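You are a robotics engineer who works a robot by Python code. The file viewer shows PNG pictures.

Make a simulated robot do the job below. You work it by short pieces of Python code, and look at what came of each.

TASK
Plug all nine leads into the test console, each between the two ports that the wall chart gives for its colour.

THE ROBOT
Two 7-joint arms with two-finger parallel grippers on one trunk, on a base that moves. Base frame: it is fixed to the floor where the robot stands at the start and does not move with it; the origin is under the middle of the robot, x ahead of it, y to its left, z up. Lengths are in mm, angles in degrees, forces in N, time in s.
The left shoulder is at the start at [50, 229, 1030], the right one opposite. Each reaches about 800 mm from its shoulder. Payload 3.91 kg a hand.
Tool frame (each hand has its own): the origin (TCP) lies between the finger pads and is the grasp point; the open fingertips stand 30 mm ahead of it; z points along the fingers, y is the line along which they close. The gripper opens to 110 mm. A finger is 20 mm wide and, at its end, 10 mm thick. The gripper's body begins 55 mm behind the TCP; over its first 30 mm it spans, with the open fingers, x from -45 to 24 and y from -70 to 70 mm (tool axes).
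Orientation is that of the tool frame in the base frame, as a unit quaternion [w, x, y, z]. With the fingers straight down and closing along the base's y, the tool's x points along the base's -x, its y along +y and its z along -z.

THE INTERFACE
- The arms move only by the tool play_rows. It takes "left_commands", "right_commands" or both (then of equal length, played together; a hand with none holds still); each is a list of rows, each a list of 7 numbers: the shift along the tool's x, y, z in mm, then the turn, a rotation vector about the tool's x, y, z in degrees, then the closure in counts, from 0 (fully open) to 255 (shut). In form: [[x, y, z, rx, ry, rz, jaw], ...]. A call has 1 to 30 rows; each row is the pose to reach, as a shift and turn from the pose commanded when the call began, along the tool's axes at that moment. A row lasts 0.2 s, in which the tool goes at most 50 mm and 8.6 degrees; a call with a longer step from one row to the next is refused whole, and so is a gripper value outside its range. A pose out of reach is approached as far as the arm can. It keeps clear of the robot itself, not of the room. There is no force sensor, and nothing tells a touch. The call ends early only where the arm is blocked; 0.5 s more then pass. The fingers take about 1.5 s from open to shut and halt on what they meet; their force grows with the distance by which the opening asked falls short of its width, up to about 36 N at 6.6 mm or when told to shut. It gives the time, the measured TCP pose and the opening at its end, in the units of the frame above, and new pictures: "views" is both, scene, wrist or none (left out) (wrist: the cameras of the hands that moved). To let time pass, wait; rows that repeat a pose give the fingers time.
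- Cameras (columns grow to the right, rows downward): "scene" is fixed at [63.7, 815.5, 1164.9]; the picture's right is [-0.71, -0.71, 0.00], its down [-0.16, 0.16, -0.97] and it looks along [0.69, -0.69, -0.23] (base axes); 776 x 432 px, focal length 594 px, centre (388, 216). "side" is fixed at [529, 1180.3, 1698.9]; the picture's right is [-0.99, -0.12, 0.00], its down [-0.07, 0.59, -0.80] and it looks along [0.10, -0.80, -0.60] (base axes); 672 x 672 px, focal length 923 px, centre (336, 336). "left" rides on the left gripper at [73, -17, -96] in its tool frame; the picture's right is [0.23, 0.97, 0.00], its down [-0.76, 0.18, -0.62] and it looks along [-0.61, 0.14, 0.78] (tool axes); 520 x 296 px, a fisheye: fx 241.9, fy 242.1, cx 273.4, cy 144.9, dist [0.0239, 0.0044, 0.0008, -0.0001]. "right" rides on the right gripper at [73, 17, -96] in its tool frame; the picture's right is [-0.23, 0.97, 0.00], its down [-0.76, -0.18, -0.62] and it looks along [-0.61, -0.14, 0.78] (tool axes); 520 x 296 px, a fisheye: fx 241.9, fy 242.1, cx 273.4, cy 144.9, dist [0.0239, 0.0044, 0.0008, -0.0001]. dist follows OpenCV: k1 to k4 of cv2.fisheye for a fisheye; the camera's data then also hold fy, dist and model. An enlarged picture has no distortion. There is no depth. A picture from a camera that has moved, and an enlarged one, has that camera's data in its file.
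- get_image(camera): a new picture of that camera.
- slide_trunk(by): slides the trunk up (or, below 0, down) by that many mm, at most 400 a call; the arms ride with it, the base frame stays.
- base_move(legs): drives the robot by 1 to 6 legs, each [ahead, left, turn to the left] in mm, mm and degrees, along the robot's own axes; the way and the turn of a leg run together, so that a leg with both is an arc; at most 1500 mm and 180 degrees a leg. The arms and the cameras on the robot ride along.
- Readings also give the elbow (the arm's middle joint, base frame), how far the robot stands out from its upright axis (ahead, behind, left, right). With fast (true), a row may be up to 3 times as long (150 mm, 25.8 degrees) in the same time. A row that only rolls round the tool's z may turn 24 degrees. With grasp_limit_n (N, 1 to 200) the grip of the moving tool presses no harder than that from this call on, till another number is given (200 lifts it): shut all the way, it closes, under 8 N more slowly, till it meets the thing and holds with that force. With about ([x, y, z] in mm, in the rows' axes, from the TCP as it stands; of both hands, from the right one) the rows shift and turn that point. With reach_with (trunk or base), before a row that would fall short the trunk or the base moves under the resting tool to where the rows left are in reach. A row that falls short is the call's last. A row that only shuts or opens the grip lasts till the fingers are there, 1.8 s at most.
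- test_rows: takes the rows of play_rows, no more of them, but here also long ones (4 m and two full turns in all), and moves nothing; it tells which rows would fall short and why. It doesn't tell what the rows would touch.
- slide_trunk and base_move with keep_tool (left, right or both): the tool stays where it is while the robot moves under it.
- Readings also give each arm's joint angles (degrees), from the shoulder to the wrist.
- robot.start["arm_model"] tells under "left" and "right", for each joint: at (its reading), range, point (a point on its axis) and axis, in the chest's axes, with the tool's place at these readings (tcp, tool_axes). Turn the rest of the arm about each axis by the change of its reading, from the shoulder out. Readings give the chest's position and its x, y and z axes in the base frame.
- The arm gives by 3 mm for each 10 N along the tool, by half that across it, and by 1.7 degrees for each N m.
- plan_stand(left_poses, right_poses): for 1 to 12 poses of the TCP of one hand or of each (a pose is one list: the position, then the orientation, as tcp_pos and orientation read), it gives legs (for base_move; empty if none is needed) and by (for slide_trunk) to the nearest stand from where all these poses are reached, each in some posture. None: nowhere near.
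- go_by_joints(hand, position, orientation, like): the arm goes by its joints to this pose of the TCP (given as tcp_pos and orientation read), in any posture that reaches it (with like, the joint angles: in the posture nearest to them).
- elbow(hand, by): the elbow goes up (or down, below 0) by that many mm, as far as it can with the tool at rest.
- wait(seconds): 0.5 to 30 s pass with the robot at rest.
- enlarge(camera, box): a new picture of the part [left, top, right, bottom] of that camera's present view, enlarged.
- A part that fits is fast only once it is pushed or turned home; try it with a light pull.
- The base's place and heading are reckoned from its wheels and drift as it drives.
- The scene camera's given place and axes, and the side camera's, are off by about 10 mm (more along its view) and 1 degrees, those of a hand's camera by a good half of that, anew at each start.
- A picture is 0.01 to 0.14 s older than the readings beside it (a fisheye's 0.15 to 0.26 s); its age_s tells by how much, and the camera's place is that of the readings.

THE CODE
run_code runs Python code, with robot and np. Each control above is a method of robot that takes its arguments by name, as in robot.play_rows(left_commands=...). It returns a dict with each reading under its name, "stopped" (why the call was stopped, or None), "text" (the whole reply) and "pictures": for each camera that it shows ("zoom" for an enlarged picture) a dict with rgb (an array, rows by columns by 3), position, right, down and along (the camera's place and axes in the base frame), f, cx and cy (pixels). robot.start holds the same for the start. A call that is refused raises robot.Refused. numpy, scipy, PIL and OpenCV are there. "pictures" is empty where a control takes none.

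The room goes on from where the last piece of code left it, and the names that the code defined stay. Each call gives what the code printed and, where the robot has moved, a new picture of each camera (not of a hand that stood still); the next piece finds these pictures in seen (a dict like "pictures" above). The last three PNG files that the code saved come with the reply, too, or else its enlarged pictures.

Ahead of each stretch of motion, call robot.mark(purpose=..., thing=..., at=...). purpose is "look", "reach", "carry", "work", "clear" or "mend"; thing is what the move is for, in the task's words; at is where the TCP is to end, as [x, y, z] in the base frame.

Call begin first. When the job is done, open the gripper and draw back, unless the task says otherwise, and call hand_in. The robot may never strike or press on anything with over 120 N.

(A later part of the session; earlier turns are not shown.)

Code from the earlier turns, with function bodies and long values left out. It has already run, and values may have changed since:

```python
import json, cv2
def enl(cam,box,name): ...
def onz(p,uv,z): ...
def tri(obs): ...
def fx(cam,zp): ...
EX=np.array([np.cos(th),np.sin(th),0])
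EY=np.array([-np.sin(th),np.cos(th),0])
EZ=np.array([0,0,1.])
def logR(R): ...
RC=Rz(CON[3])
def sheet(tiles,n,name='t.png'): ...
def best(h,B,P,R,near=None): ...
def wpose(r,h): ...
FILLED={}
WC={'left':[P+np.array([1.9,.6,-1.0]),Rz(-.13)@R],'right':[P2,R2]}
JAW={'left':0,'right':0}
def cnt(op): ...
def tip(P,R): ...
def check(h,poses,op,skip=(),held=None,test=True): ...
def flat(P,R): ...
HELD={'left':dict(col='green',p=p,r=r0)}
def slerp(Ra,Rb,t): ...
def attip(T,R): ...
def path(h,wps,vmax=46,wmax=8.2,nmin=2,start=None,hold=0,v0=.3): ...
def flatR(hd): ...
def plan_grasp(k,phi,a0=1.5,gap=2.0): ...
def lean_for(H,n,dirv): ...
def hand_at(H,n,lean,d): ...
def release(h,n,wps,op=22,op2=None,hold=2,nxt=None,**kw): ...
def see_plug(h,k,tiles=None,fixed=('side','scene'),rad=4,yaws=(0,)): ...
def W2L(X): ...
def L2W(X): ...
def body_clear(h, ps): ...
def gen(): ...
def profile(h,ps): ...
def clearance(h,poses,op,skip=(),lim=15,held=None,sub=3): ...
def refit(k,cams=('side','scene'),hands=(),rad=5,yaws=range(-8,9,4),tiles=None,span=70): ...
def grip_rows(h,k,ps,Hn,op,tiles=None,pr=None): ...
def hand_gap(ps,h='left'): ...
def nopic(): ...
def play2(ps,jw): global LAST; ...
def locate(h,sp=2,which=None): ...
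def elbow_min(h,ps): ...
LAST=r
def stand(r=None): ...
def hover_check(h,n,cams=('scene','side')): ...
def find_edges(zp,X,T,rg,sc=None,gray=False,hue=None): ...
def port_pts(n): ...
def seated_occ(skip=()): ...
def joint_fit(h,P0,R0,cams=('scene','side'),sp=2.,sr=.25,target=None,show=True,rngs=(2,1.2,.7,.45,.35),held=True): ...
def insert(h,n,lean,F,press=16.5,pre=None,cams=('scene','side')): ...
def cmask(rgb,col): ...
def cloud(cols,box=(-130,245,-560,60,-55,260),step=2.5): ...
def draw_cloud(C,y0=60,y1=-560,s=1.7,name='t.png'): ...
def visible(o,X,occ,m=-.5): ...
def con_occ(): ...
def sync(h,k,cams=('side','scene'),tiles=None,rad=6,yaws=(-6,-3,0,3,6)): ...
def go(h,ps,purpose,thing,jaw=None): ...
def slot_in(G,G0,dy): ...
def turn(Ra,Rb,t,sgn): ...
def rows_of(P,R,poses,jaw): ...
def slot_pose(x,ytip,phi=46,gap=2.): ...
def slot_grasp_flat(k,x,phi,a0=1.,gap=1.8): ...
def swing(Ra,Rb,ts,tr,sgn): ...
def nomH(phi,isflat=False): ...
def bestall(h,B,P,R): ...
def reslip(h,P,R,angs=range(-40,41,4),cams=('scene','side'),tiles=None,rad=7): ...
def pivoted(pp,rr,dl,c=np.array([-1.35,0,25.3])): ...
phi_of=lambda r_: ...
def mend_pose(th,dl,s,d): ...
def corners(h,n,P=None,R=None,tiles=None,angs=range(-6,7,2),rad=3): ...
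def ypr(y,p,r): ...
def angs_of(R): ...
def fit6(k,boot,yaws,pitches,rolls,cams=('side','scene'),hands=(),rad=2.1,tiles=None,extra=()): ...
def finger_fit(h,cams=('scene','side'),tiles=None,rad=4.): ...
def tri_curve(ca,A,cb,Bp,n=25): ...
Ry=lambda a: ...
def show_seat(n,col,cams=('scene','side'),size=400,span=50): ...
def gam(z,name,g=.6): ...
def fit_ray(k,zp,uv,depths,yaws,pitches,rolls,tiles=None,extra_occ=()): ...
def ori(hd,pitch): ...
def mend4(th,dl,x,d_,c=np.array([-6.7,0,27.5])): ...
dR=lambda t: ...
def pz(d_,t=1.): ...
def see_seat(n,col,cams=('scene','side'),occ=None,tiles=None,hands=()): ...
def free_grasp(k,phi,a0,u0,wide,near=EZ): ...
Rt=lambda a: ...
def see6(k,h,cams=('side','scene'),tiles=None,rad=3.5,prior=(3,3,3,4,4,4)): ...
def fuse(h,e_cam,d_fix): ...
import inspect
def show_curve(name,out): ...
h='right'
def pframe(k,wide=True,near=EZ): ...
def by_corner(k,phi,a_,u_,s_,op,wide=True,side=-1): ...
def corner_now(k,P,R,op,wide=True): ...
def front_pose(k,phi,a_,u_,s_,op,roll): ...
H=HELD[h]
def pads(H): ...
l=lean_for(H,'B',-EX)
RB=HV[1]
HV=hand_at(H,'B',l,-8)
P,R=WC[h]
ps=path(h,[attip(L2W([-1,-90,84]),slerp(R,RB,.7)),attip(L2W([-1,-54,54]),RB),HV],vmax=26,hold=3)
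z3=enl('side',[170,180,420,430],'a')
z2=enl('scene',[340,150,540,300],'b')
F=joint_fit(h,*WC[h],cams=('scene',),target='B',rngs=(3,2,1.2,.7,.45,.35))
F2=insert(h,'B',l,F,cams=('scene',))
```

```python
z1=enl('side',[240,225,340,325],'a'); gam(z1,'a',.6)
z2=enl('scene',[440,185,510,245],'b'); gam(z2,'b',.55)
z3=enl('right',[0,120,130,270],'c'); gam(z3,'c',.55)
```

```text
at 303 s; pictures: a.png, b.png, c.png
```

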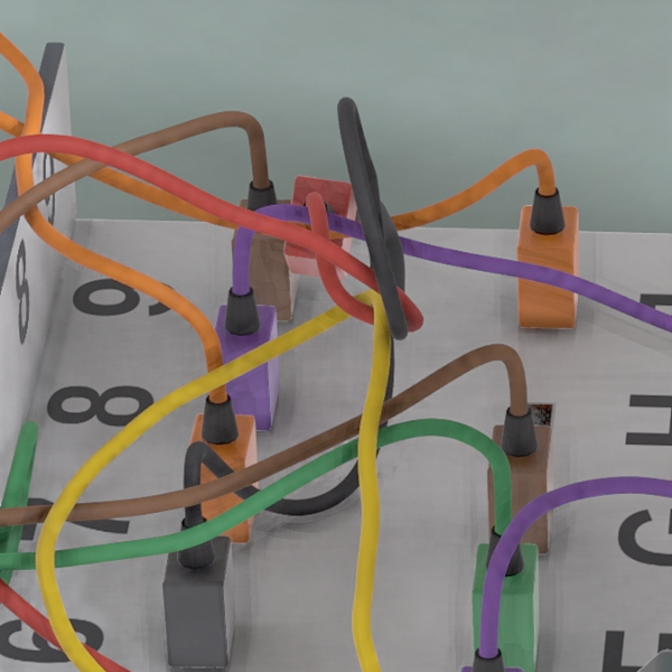

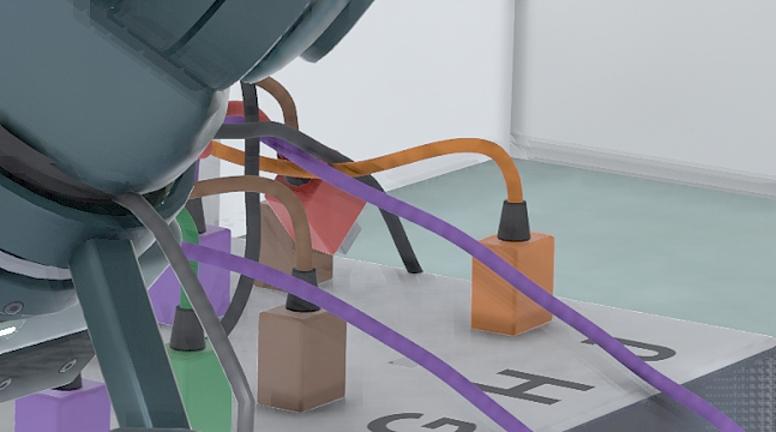

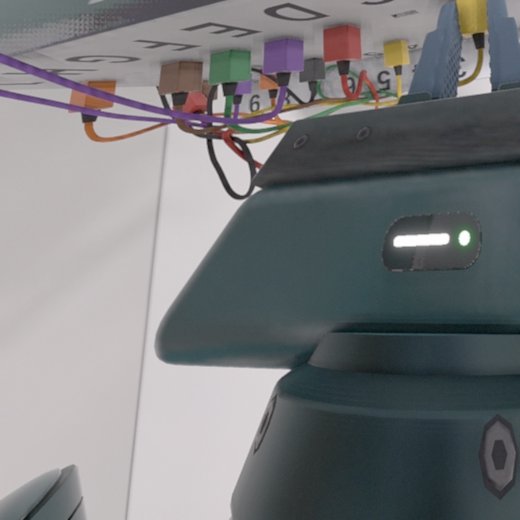

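```python
ca=fx('side',z1); cb=fx('scene',z2)
X,e=tri([(ca,(315,200)),(cb,(285,152))]); print(W2L(X),e)
FILLED['B']='yellow'
tl=[]
fit6('red1',X,[-100,-90,-80,-70],[48,55,62,69],[80,90,100,110],rad=3.5,tiles=tl)
sheet(tl,2,'a.png')
```

```text
[  54.76 -366.09   44.69] [1.2, 1.2]
red1 [  59.61 -385.16   30.16] ypr [-74.2  49.5 111.9] low 65.9 score 0.41 rms 0.18 n 118
at 303 s; pictures: a.png
```

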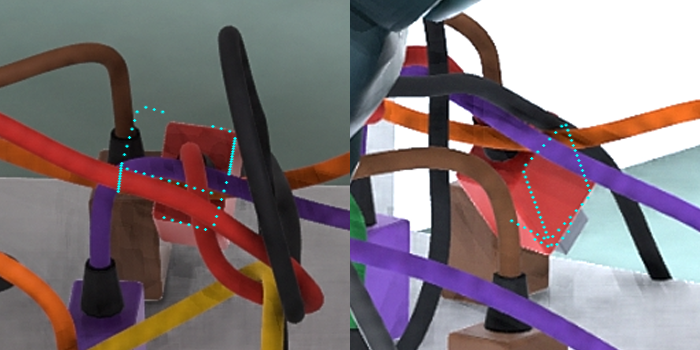

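```python
tl=[]
fit6('red1',X,[-100,-90,-80,-70],[42,48,55,62],[-10,0,10,20],rad=4.2,tiles=tl)
sheet(tl,2,'a.png')
```

```text
red1 [  56.11 -382.83   27.75] ypr [-77.5  40.4  13.8] low 64.9 score 0.57 rms 0.17 n 107
at 303 s; pictures: a.png
```

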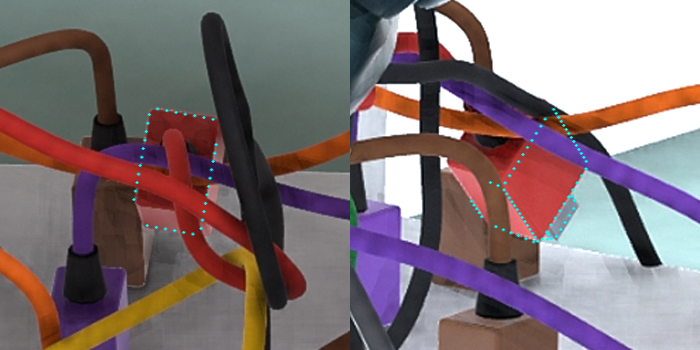

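```python
B0=stand(); print(B0)
def tryB(B,hand,items):
    return [int(best(hand,B,*p)[0]) for p in items]
its=[]
for kk,n,phi in(('blue1','2',48),('blue2','A',38),('white1','5',48),('white2','H',48)):
    G,Hn=plan_grasp(kk,phi); l_=lean_for(Hn,n,EY); its+=[G,hand_at(Hn,n,l_,10)]
    print(kk,bestall('left',B0,*G),'|| port',bestall('left',B0,*its[-1]),body_clear('left',[G]),body_clear('left',[its[-1]]))
Gr,Hr=free_grasp('red1',48,2,-2,False); rs=[Gr,hand_at(Hr,'1',lean_for(Hr,'1',-EY),10),hand_at(Hr,'C',lean_for(Hr,'C',-EY),10)]
for dx in(0,-60,60):
    for dy in(0,80,160,-80):
        for dz in(0,):
            Bb=np.array(B0,float).copy(); Bb[:2]+=EX[:2]*dx+EY[:2]*dy; print(dx,dy,tryB(Bb,'left',its),tryB(Bb,'right',rs))
```

```text
(np.float64(293.3360047772589), np.float64(102.26845149792233), 3.9645979494723047, np.float64(1185.1000000000001))
blue1 19 [  86   31 -127   67  131  -94   29] | 19 [  86   31 -127   67  -49   94 -151] || port 50 [ 54  46 -65  93 100 -63 -56] | 50 [ 66  48 -82  93 -71  55 121] 204.6160255917462 251.3968814147869
blue2 28 [  85   36 -118   79  120  -86   41] | 28 [  85   36 -118   79  -60   86 -139] || port 39 [ 18  46 -24 105  96 -75 -65] | 39 [ 18  46 -24 105 -84  75 115] 199.2650771673525 188.11778495570155
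white1 13 [  84   -9  133   49 -148  -93  -33] | 13 [ 84  -9 133  49  32  93 147] || port 50 [ 74  27 -92  88 102 -45 -41] | 37 [  86   25 -109   88  -62   34  133] 276.77663321911876 257.68878180532425
white2 14 [  86   27 -130   58  117 -100    6] | 6 [ 88 -16 137  58  27  86 143] || port 30 [ 70   7 -91  87  79 -44 -13] | 18 [ 100   -4 -128   87  -50   12  150] 260.0211776237558 197.21064619432713
0 0 [19, 50, 28, 39, 13, 50, 14, 30] [33, 32, 39]
0 80 [22, 51, 30, 36, 14, 37, 14, 14] [33, 45, 34]
0 160 [23, 48, 32, 37, 14, 23, 15, -1] [38, 52, 33]
0 -80 [17, 51, 25, 45, 10, 51, 14, 44] [36, 17, 40]
-60 0 [12, 52, 23, 50, -1, 43, 0, 26] [39, 25, 49]
-60 80 [13, 52, 25, 50, -1, 30, 0, 10] [40, 39, 48]
-60 160 [12, 41, 25, 51, -1, 15, -1, -1] [41, 51, 47]
-60 -80 [9, 47, 22, 43, -1, 54, -1, 40] [38, 7, 36]
60 0 [25, 36, 31, 26, 17, 40, 17, 31] [19, 36, 27]
60 80 [27, 37, 32, 23, 19, 41, 19, 16] [20, 43, 21]
60 160 [29, 41, 35, 25, 21, 27, 20, 0] [25, 37, 20]
60 -80 [20, 39, 28, 33, 15, 36, 15, 33] [23, 21, 36]
at 303 s; pictures: none, as the robot has not moved
```

```python
h='right'; P,R=F2['P'],F2['R']; P,R=WC[h]
Rr=Gr[1]; print(RC.T@Rr)
t0=tip(P,R)
wps=[attip(t0-R[:,2]*32-EZ*2,R),attip(L2W([-32,-85,95]),slerp(R,Rr,.25)),attip(L2W([-25,-200,128]),slerp(R,Rr,.6)),attip(L2W([-8,-345,122]),slerp(R,Rr,.95)),attip(L2W([42,-418,88]),Rr)]
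ps=path(h,wps,hold=2); check(h,ps,27); profile(h,ps); print(elbow_min(h,ps))
```

```text
[[-0.03 -0.98  0.18]
 [-0.99  0.01 -0.12]
 [ 0.12 -0.18 -0.98]]
20 rows; ik: min margin 15, max step 13, end [ 105   57 -109  116   82  -81  -29], none at []
  clear: {('finger', 'console'): (12.2, 0), ('finger', 'plugB'): (3.0, 0)}
  test: every row is in reach
16/34 16/21 18/24 21/31 25/39 23/50 20/62 18/75 17/89 16/102 15/115 15/127 16/140 17/156 21/181 25/199 27/209 27/213 27/213 27/213
-363.21900650622007
at 303 s; pictures: scene, side
```

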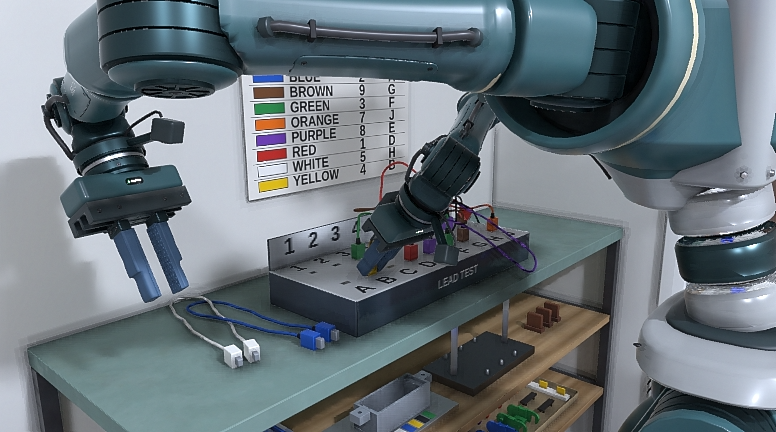

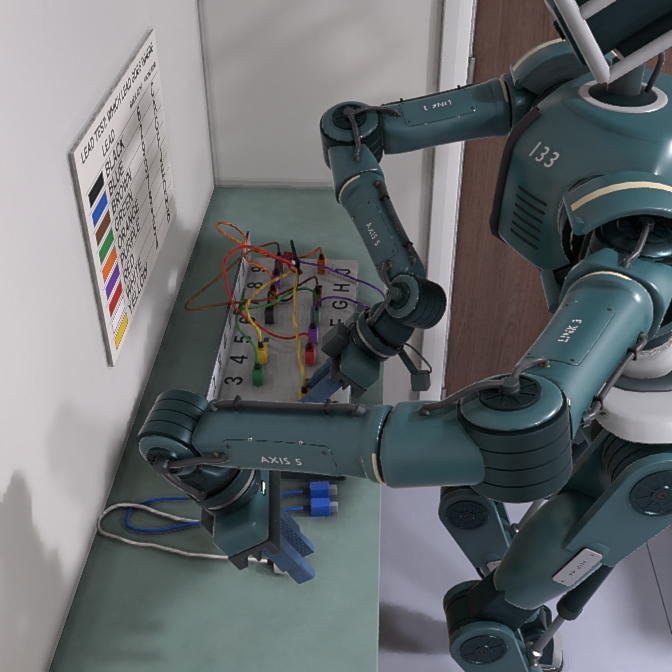

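```python
release(h,'B',wps,op=27,hold=3,nxt=('reach','red lead',wps[-1][0]))
print(see_seat('B','yellow',cams=('scene',)))
z1=enl('side',[240,225,340,325],'a'); gam(z1,'a',.6)
z2=enl('scene',[400,165,520,255],'b'); gam(z2,'b',.55)
z3=enl('right',[170,40,370,220],'c'); gam(z3,'c',.55)
```

```text
t 307.9 read-cmd [-2.34 -4.93  1.16] [ 0.18 -0.03 -0.34] open 26.6 q [ 102   59 -106  117   81  -82  -30] elb [ 551 -363 1217] chest z 1185.3
B yellow nose [-1.16  0.75 -9.8 ] axis [-0.04  0.04 -1.  ] score 0.88 rms 0.09 n 85
(array([690.55, 232.99, 886.06]), array([[-0.04, -0.99, -0.1 ],
       [ 0.03, -0.1 ,  0.99],
       [-1.  ,  0.04,  0.04]]))
at 308 s; pictures: scene, right, side, a.png, b.png, c.png
```

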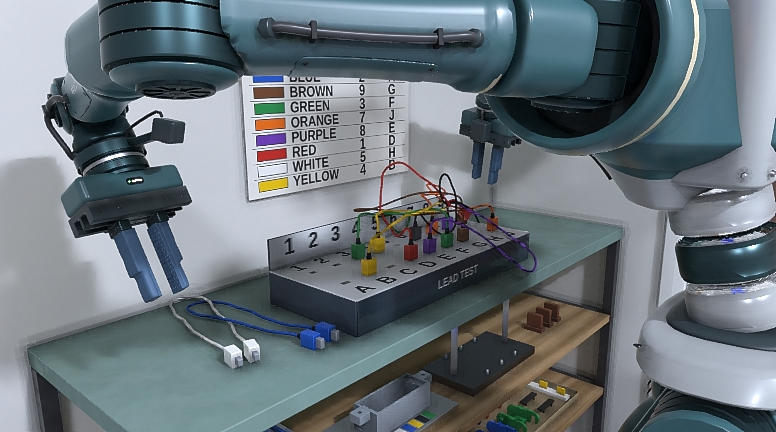

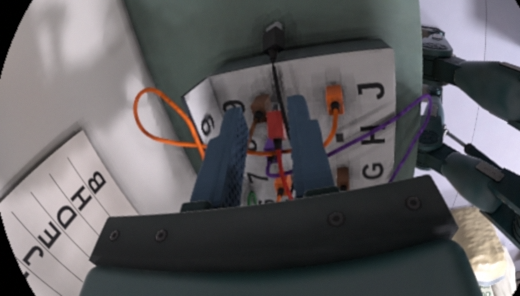

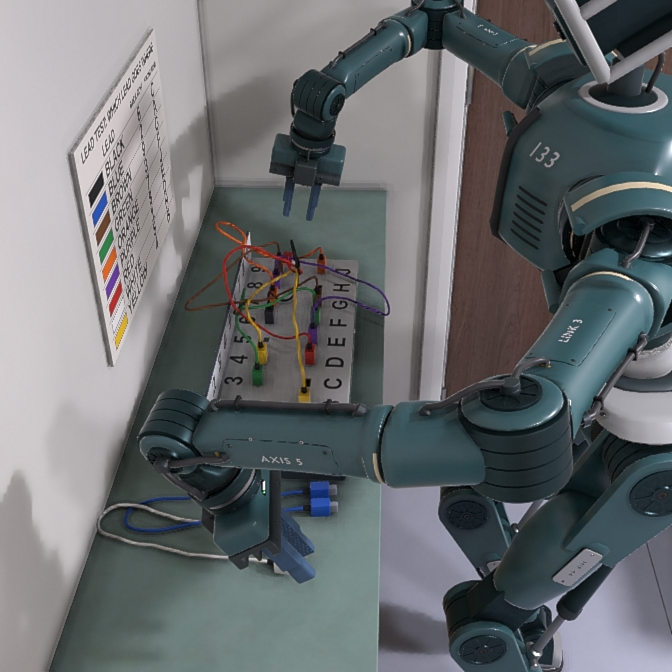

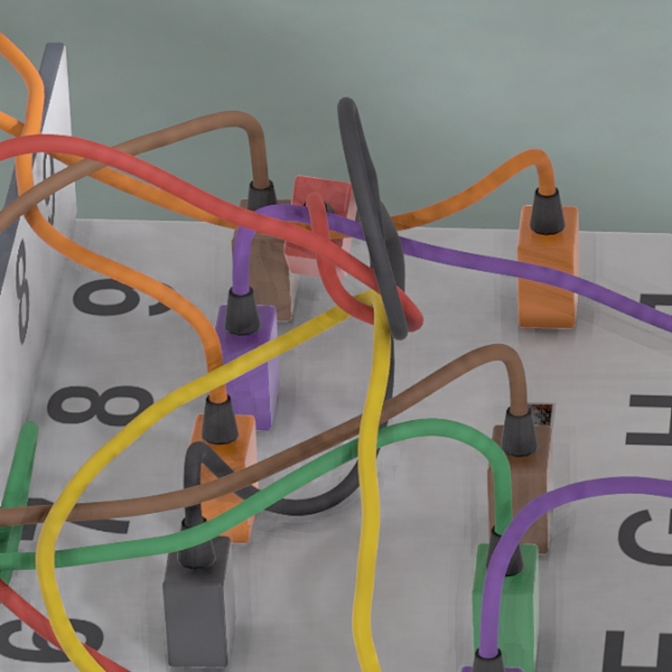

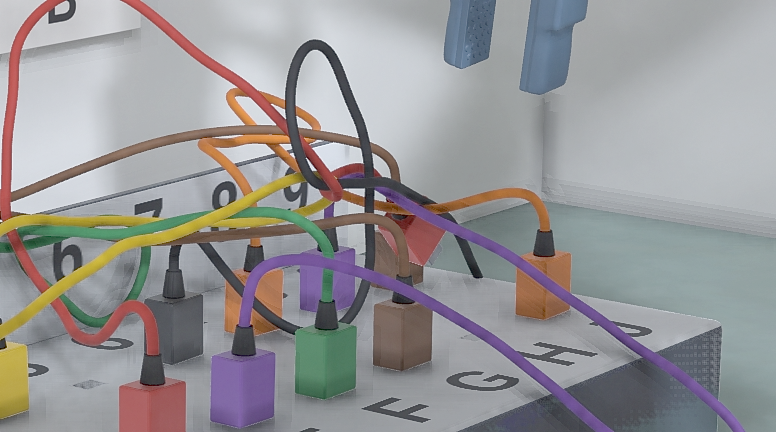

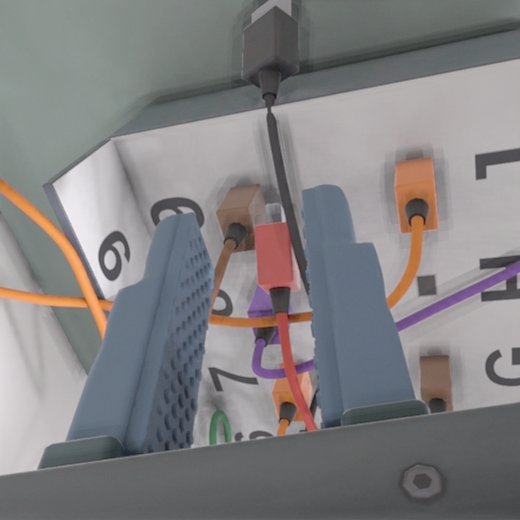

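```python
show_seat('B','yellow',cams=('scene',))
z2=enl('scene',[150,260,370,385],'b'); gam(z2,'b',.7)
z3=enl('side',[80,420,380,620],'c'); gam(z3,'c',.7)
h='left'; P,R=wpose(LAST,'left'); print(P-WC['left'][0],np.degrees(logR(R@WC['left'][1].T)), JAW)
```

```text
[-1.39 -2.48  0.34] [ 0.01 -0.05  0.04] {'left': 204.0, 'right': 192.4090909090909}
at 308 s; pictures: b.png, c.png
```

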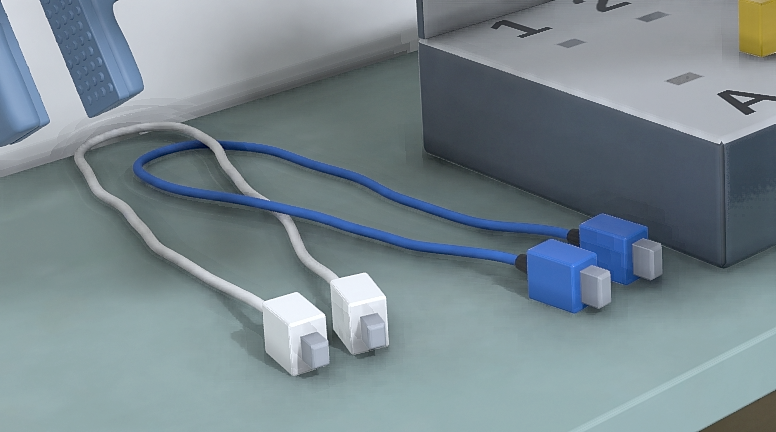

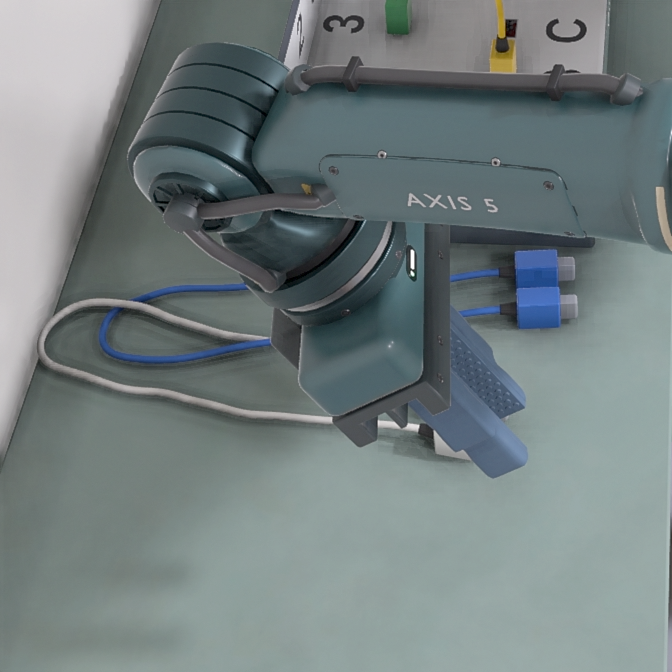

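```python
tl=[]
WC['left']=list(wpose(LAST,'left'))
refit('blue2',tiles=tl); refit('blue1',tiles=tl); sheet(tl,4,'a.png')
k='blue2'
for phi in(36,38,40,42,44):
    G,Hn=plan_grasp(k,phi,a0=2,gap=1.5); print(phi,pads(Hn),clearance(h,[G],19,skip=(k,),lim=20))
    S=hand_at(Hn,'A',lean_for(Hn,'A',EY),10); print('     ',clearance(h,[S],15,lim=25))
print(W2L(tip(*WC[h])),RC.T@WC[h][1])
```

```text
blue2 [656.13 346.17 828.55] [-27.27  66.01 -45.34] moved [-0.15  0.09  0.07] hd -170.1 zrow [0.01 0.01 1.  ] score 0.87 rms 0.13 n 178
blue1 [651.18 375.05 828.6 ] [-30.33  95.15 -45.29] moved [-0.22  0.3   0.29] hd -171.8 zrow [0.02 0.02 1.  ] score 0.89 rms 0.12 n 211
36 ('phi 36.0', [array([-5.8, -8.3]), array([9.8, 3. ])]) {('finger', 'table'): (1.7, 0), ('finger', 'console'): (4.7, 0), ('finger', 'blue1'): (2.4, 0), ('finger', 'blue1n'): (7.2, 0), ('rail', 'console'): (6.6, 0)}
      {('finger', 'console'): (1.9, 0)}
38 ('phi 38.0', [array([-5.6, -8.3]), array([9.6, 3.6])]) {('finger', 'table'): (1.7, 0), ('finger', 'console'): (4.8, 0), ('finger', 'blue1'): (2.4, 0), ('finger', 'blue1n'): (7.3, 0), ('rail', 'console'): (4.4, 0)}
      {('finger', 'console'): (2.1, 0)}
40 ('phi 40.0', [array([-5.4, -8.3]), array([9.4, 4.1])]) {('finger', 'table'): (1.7, 0), ('finger', 'console'): (4.9, 0), ('finger', 'blue1'): (2.4, 0), ('finger', 'blue1n'): (7.3, 0), ('rail', 'console'): (2.2, 0)}
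      {('finger', 'console'): (2.3, 0)}
42 ('phi 42.0', [array([-5.1, -8.2]), array([9.1, 4.6])]) {('finger', 'table'): (1.7, 0), ('finger', 'console'): (5.0, 0), ('finger', 'blue1'): (2.4, 0), ('finger', 'blue1n'): (7.4, 0), ('rail', 'console'): (-0.1, 0)}
      {('finger', 'console'): (2.6, 0)}
44 ('phi 44.0', [array([-4.9, -8.2]), array([8.9, 5.1])]) {('finger', 'table'): (1.7, 0), ('finger', 'console'): (5.1, 0), ('finger', 'blue1'): (2.4, 0), ('finger', 'blue1n'): (7.5, 0), ('rail', 'console'): (-2.5, 0)}
      {('finger', 'console'): (2.8, 0)}
[-32.1  279.08  71.57] [[-0.86 -0.11 -0.5 ]
 [-0.09  0.99 -0.05]
 [ 0.5   0.   -0.86]]
at 308 s; pictures: a.png
```

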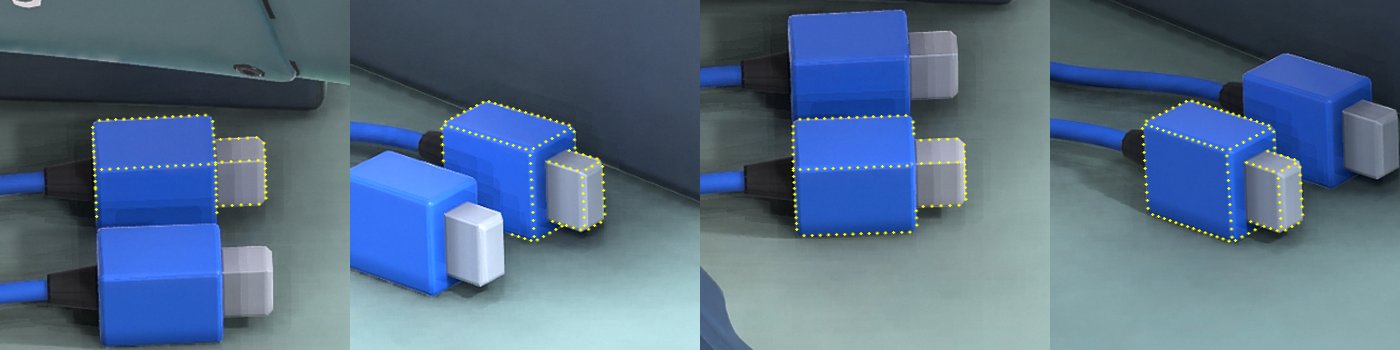

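```python
G,Hn=plan_grasp(k,37,a0=1.5,gap=1.5)
pre=(G[0]+EZ*27+EY*2,G[1])
ps=path(h,[attip(L2W([-30,130,35]),slerp(WC[h][1],G[1],.85)),pre],hold=3)
check(h,ps,22); profile(h,ps)
```

```text
12 rows; ik: min margin 8, max step 5, end [  86   38 -113   82  118  -90   43], none at []
  clear: {('finger', 'console'): (6.4, 11), ('finger', 'blue1'): (8.4, 8), ('finger', 'blue2'): (8.7, 11)}
  test: every row is in reach
15/294 15/278 17/256 19/234 21/217 24/206 26/202 26/200 27/200 27/200 27/200 27/200
at 308 s; pictures: scene, side
```

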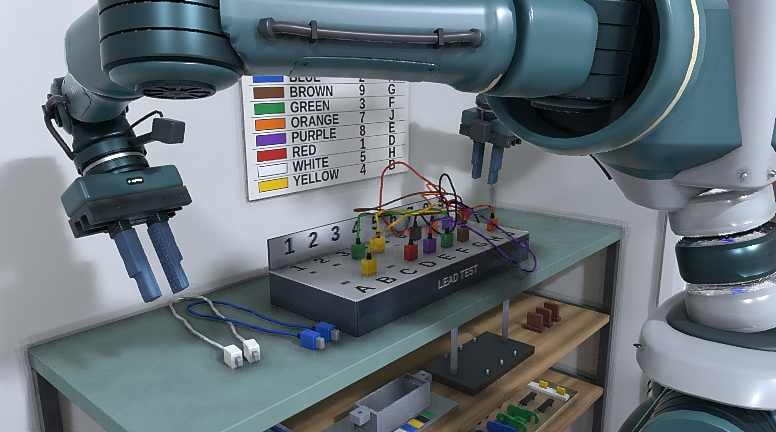

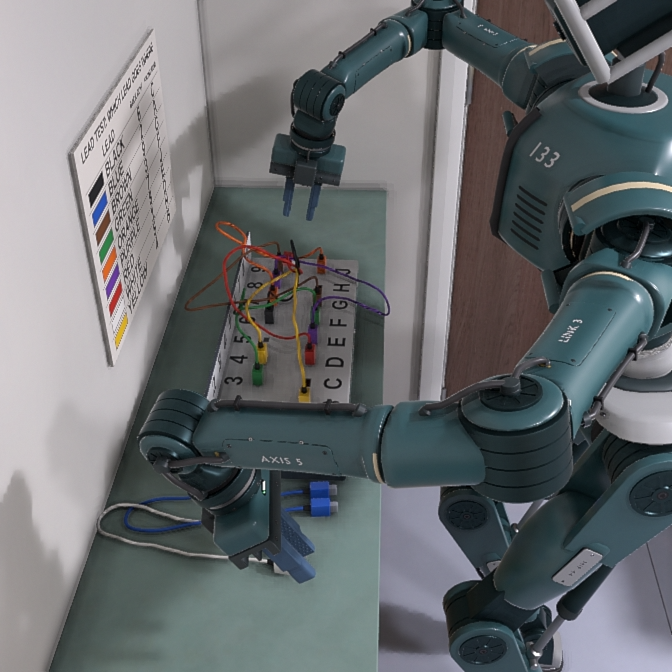

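```python
pre=(G[0]+EZ*27+EY*5,G[1])
ps=path(h,[attip(L2W([-30,130,35]),slerp(WC[h][1],G[1],.85)),pre],hold=3)
go(h,ps,'reach','blue lead',cnt(18.5))
tl=[]
d=finger_fit(h,tiles=tl)
p,r=see_plug(h,'blue2',tl,rad=6); p1,r1=see_plug(h,'blue1',tl,rad=6)
Fh=joint_fit(h,*WC[h],held=False,show=False,rngs=(3,2,1.2,.7,.45,.35))
sheet([cv2.resize(t,(400,400)) for t in tl],4,'a.png')
```

```text
t 310.4 read-cmd [1.44 1.17 1.75] [ 0.28 -0.09 -0.05] open 18.8 q [  83   40 -108   82  115  -93   45] elb [ 559  536 1146] chest z 1184.7
fingers seen - cmd [ 0.93  1.53 -3.96] score 87.0 of 192
blue2 seen-known [-1.81 -4.15 -0.1 ] yaw 0.5 score 0.95 rms 0.06 n 32
blue1 seen-known [-1.7  -4.24 -0.24] yaw 1.5 score 0.60 rms 0.13 n 40
blobs A 0.01 edges 2:14/0.14 B:4/0.14
hand-cmd [ 2.2   3.65 -0.  ] [-0.09 -0.18 -0.17] slip
at 310 s; pictures: scene, left, side, a.png
```

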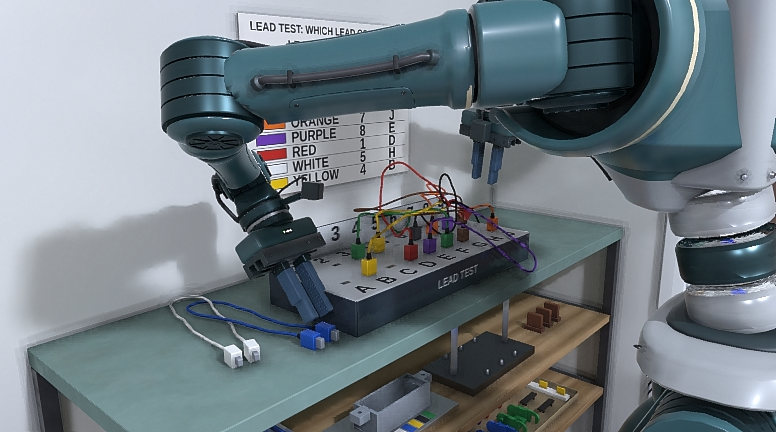

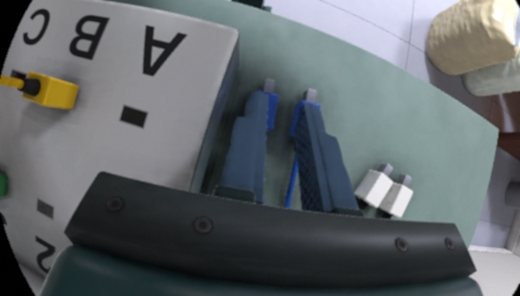

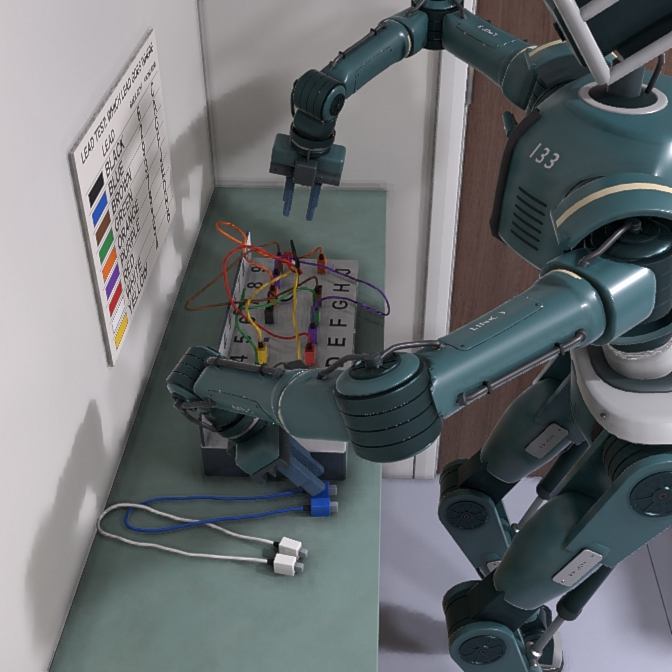

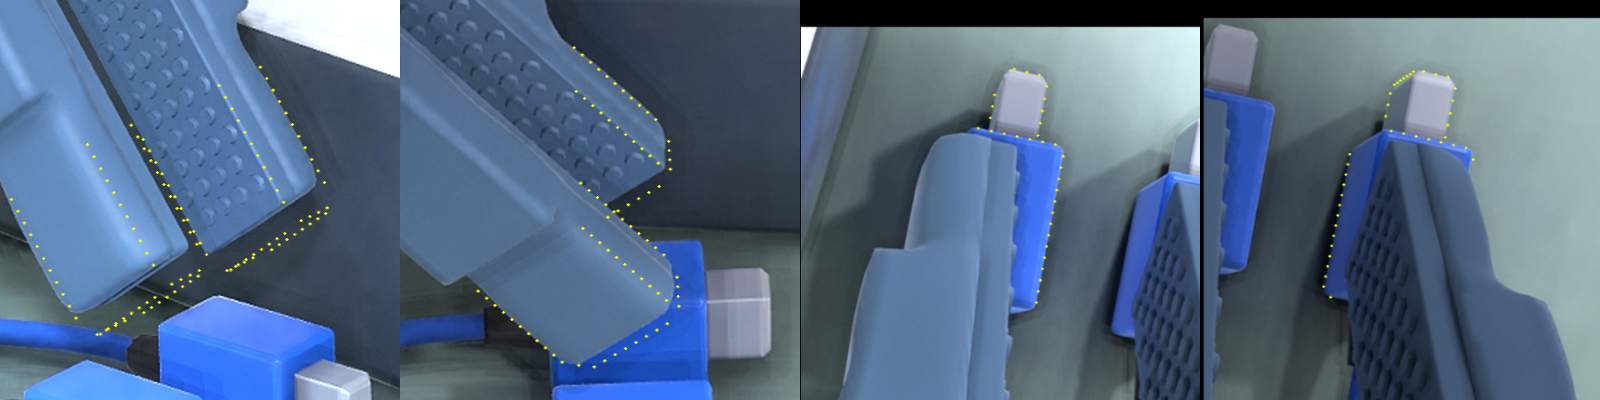

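```python
WC[h][0]=WC[h][0]+np.array([1.9,4.0,0])
tl=[]
d=finger_fit(h,tiles=tl,rad=2.5)
p,r=see_plug(h,'blue2',tl,rad=2)
sheet([cv2.resize(t,(400,400)) for t in tl],3,'a.png')
```

```text
fingers seen - cmd [-0.33 -0.42 -0.3 ] score 155.4 of 192
blue2 seen-known [ 0.1  -0.15 -0.1 ] yaw 0.5 score 0.95 rms 0.05 n 32
at 310 s; pictures: a.png
```

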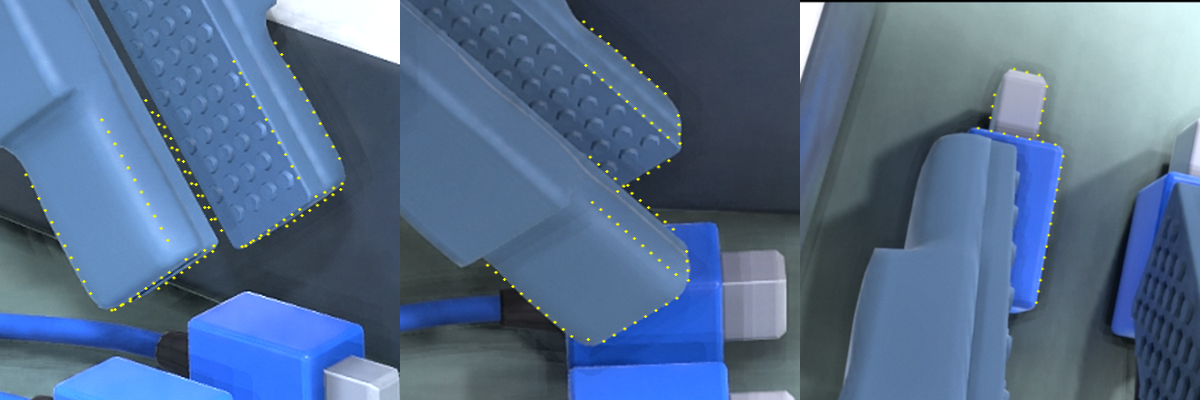

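```python
WC[h][0]=WC[h][0]+np.array([-.2,-.1,-.2])
ps=path(h,[(G[0]+EZ*22,G[1]),(G[0]+EZ*12,G[1]),G],vmax=9); print(clearance(h,ps,18.5)); print([np.round(p[0]-G[0],1).tolist() for p in ps])
tl=[]; grip_rows(h,k,ps,Hn,18.5,tiles=tl); H=HELD[h]; print(pads(H)); print(finger_fit(h,rad=2.5)); sheet(tl,1,'a.png')
```

```text
{('finger', 'console'): (5.0, 2), ('finger', 'blue1'): (2.6, 2), ('finger', 'blue2'): (2.0, 2), ('finger', 'blue1n'): (7.6, 5), ('finger', 'blue2n'): (6.4, 4), ('finger', 'table'): (1.7, 6), ('rail', 'console'): (5.5, 6)}
[[1.0, 6.5, 26.3], [0.3, 1.7, 24.3], [0.0, 0.0, 16.9], [0.0, 0.0, 8.8], [0.0, 0.0, 3.6], [0.0, 0.0, 0.9], [0.0, 0.0, 0.0]]
t 312.6 read-cmd [-1.57 -4.45  1.16] [0.02 0.11 0.01] open 12.8 q [  80   38 -108   80  114  -91   44] elb [ 566  527 1131] chest z 1184.7
in hand: off [-0.97  0.01 -0.28] [-0.03  0.51 -0.06] sd [0.16 0.11 0.5  0.28 0.62 0.26] rms 0.10 n 28
('phi 37.5', [array([-5.1, -8. ]), array([10.1,  3.7])])
fingers seen - cmd [-0.66 -0.83 -0.69] score 87.1 of 146
[-0.66 -0.83 -0.69]
at 313 s; pictures: scene, left, side, a.png
```

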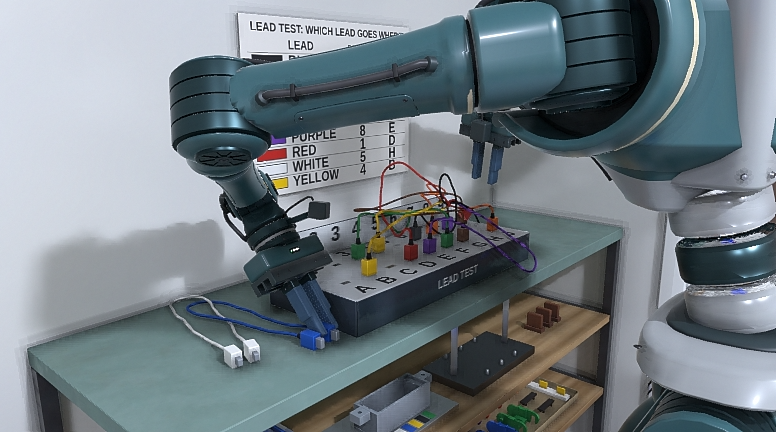

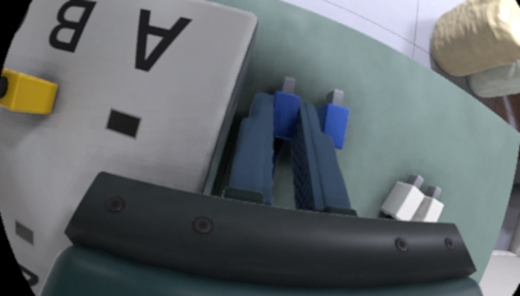

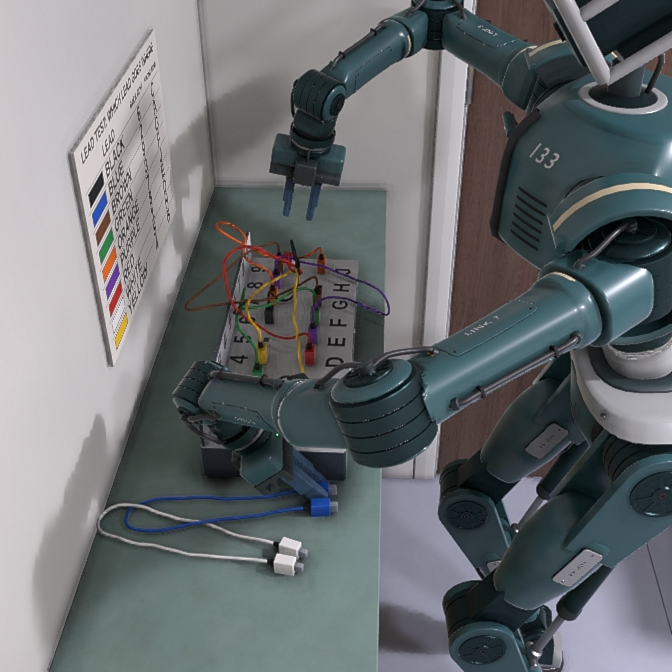

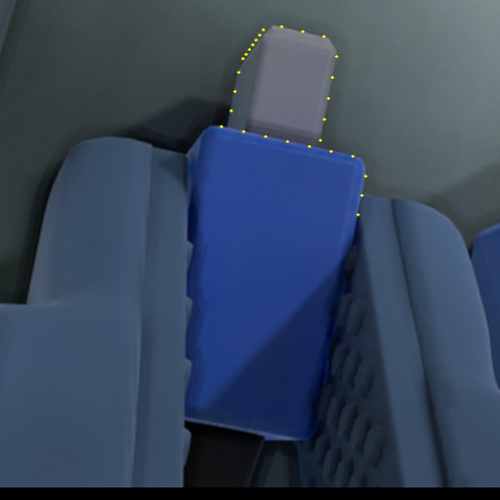

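```python
P,R=WC[h]; l=lean_for(H,'A',EY); HV=hand_at(H,'A',l,-8); RB=HV[1]; t0=tip(P,R)
for f in((.1,.45,.85),(.15,.55,.95)):
    wps=[attip(t0+EZ*30+EY*1.5,R),attip(L2W([-16,68,25]),slerp(R,RB,f[0])),attip(L2W([-4,48,58]),slerp(R,RB,f[1])),attip(L2W([1,14,52]),slerp(R,RB,f[2])),attip(tip(*HV)+EZ*12+EY*1,RB),HV]
    ps=path(h,wps,hold=3); check(h,ps,13,held=(H['p'],H['r']),test=False); profile(h,ps)
```

```text
23 rows; ik: min margin 21, max step 14, end [  89   64 -117  106  143  -40  -87], none at []
  clear: {('finger', 'table'): (14.7, 0), ('finger', 'console'): (8.5, 0), ('finger', 'blue1'): (5.0, 0), ('finger', 'blue1n'): (13.2, 0), ('plug', 'table'): (13.0, 0), ('plug', 'blue1'): (14.4, 1), ('plug', 'console'): (8.0, 19)}
27/199 26/201 27/209 29/206 29/203 33/200 35/199 37/199 37/201 35/199 33/196 32/193 32/192 32/190 32/189 33/188 34/188 36/189 37/188 37/188 37/188 37/188 37/188
23 rows; ik: min margin 21, max step 13, end [  89   64 -117  106  143  -40  -87], none at []
  clear: {('finger', 'table'): (14.7, 0), ('finger', 'console'): (8.4, 0), ('finger', 'blue1'): (5.0, 0), ('finger', 'blue1n'): (13.2, 0), ('plug', 'table'): (13.0, 0), ('plug', 'blue1'): (14.4, 1), ('plug', 'console'): (8.0, 19)}
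27/199 26/200 27/206 30/203 31/200 33/199 35/199 37/200 37/203 35/199 33/196 32/194 32/193 32/192 33/192 34/192 35/191 36/189 37/188 37/188 37/188 37/188 37/188
at 313 s; pictures: none, as the robot has not moved
```

```python
go(h,ps,'carry','blue lead')
F=joint_fit(h,*WC[h],cams=('scene',),target='A',rngs=(3,2,1.2,.7,.45,.35))
```

```text
t 317.3 read-cmd [ 0.44 -4.07 -0.21] [ 0.02  0.15 -0.12] open 12.8 q [ 63  65 -85 107 126 -47 -75] elb [ 440  618 1121] chest z 1185.3
blobs 1 0.01 edges 2:10/0.11 3:4/0.11 4:0/0.21 A:13/0.09 B:0/0.14 hand:27/0.09 scene:41/0.09
hand-cmd [-0.98  0.41 -0.55] [-0.05  0.15  0.04] slip [ 0.07 -0.03 -0.84 -0.01  0.8  -0.  ]
NOSE [-1.01 -0.71  7.4 ] sd [0.15 0.18 0.09]
at 317 s; pictures: scene, left, side, t.png
```

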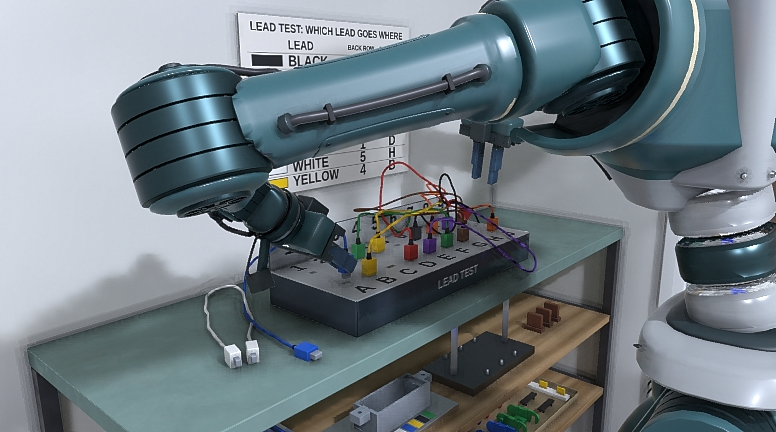

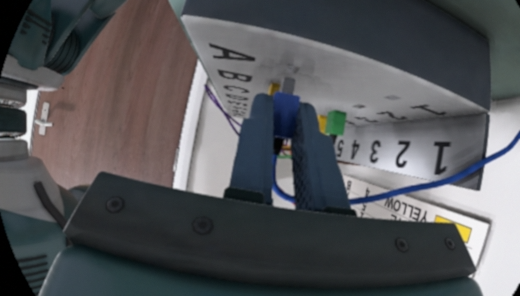

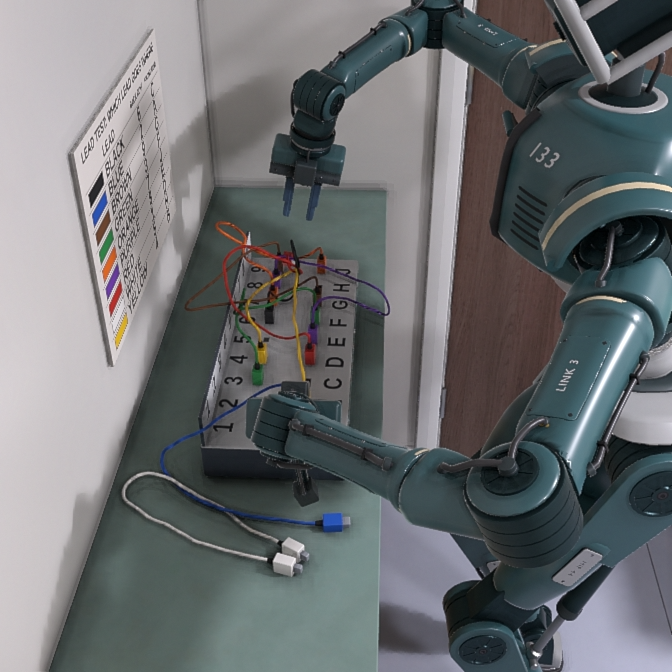

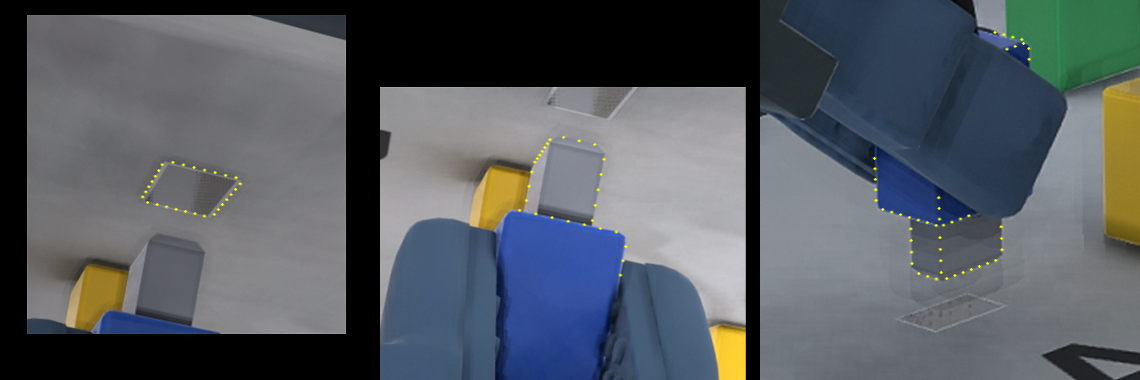

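```python
F2=insert(h,'A',l,F,cams=('scene',)); print(pads(HELD[h]))
```

```text
t 320.8 read-cmd [ 0.22 -4.6  -1.41] [ 0.32 -0.08 -0.04] open 12.8 q [ 64  64 -88 106 126 -46 -76] elb [ 442  616 1114] chest z 1183.3
blobs 2 0.01 edges 1:13/0.14 3:2/0.09 scene:11/0.10
hand-cmd [-0.12 -0.53 -1.9 ] [ 0.19 -0.05 -0.02] slip [0.18 0.   0.   0.01 0.16 0.03]
NOSE [ -0.14  -0.45 -10.15] sd [0.64 0.65 0.31]
SEATED, HOLDS
('phi 38.3', [array([-5.1, -7.3]), array([10. ,  4.7])])
at 321 s; pictures: scene, left, side, t.png
```

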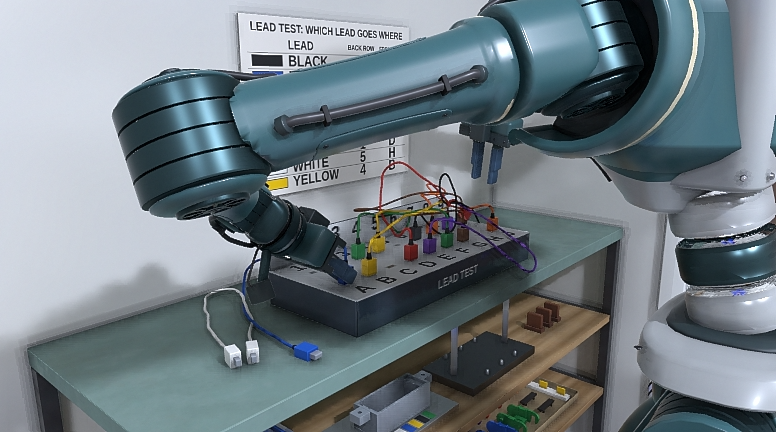

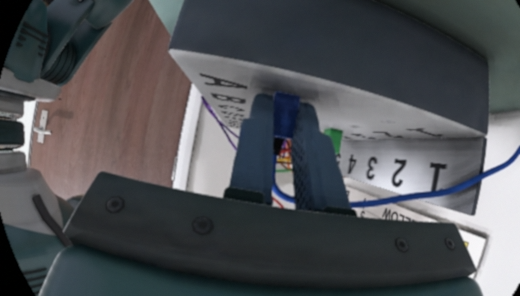

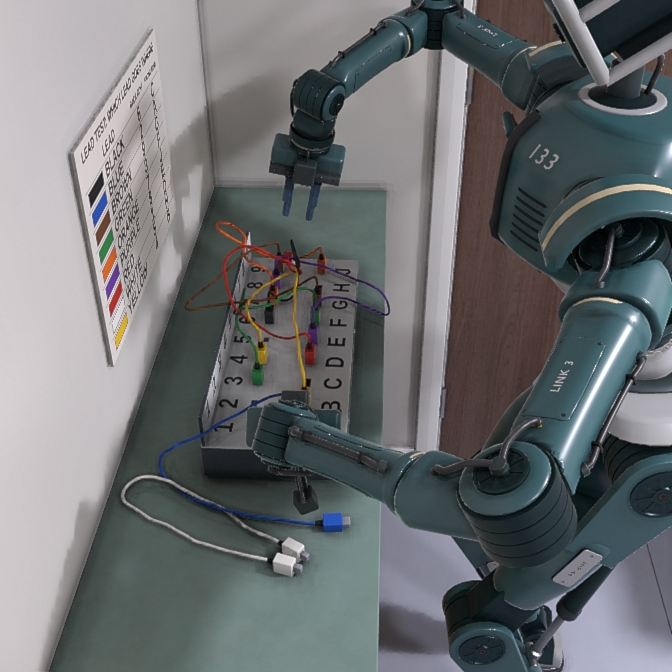

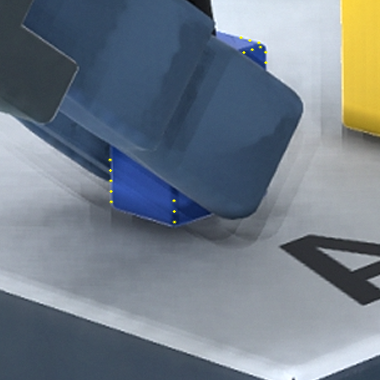

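```python
z1=enl('side',[305,495,361,551],'a'); z2=enl('scene',[280,330,336,372],'b')
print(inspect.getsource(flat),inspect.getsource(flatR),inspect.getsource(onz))
```

```text
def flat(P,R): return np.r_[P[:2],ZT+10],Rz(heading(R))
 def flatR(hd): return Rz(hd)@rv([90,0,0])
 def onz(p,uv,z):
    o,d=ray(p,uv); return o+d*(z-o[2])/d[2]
at 321 s; pictures: a.png, b.png
```

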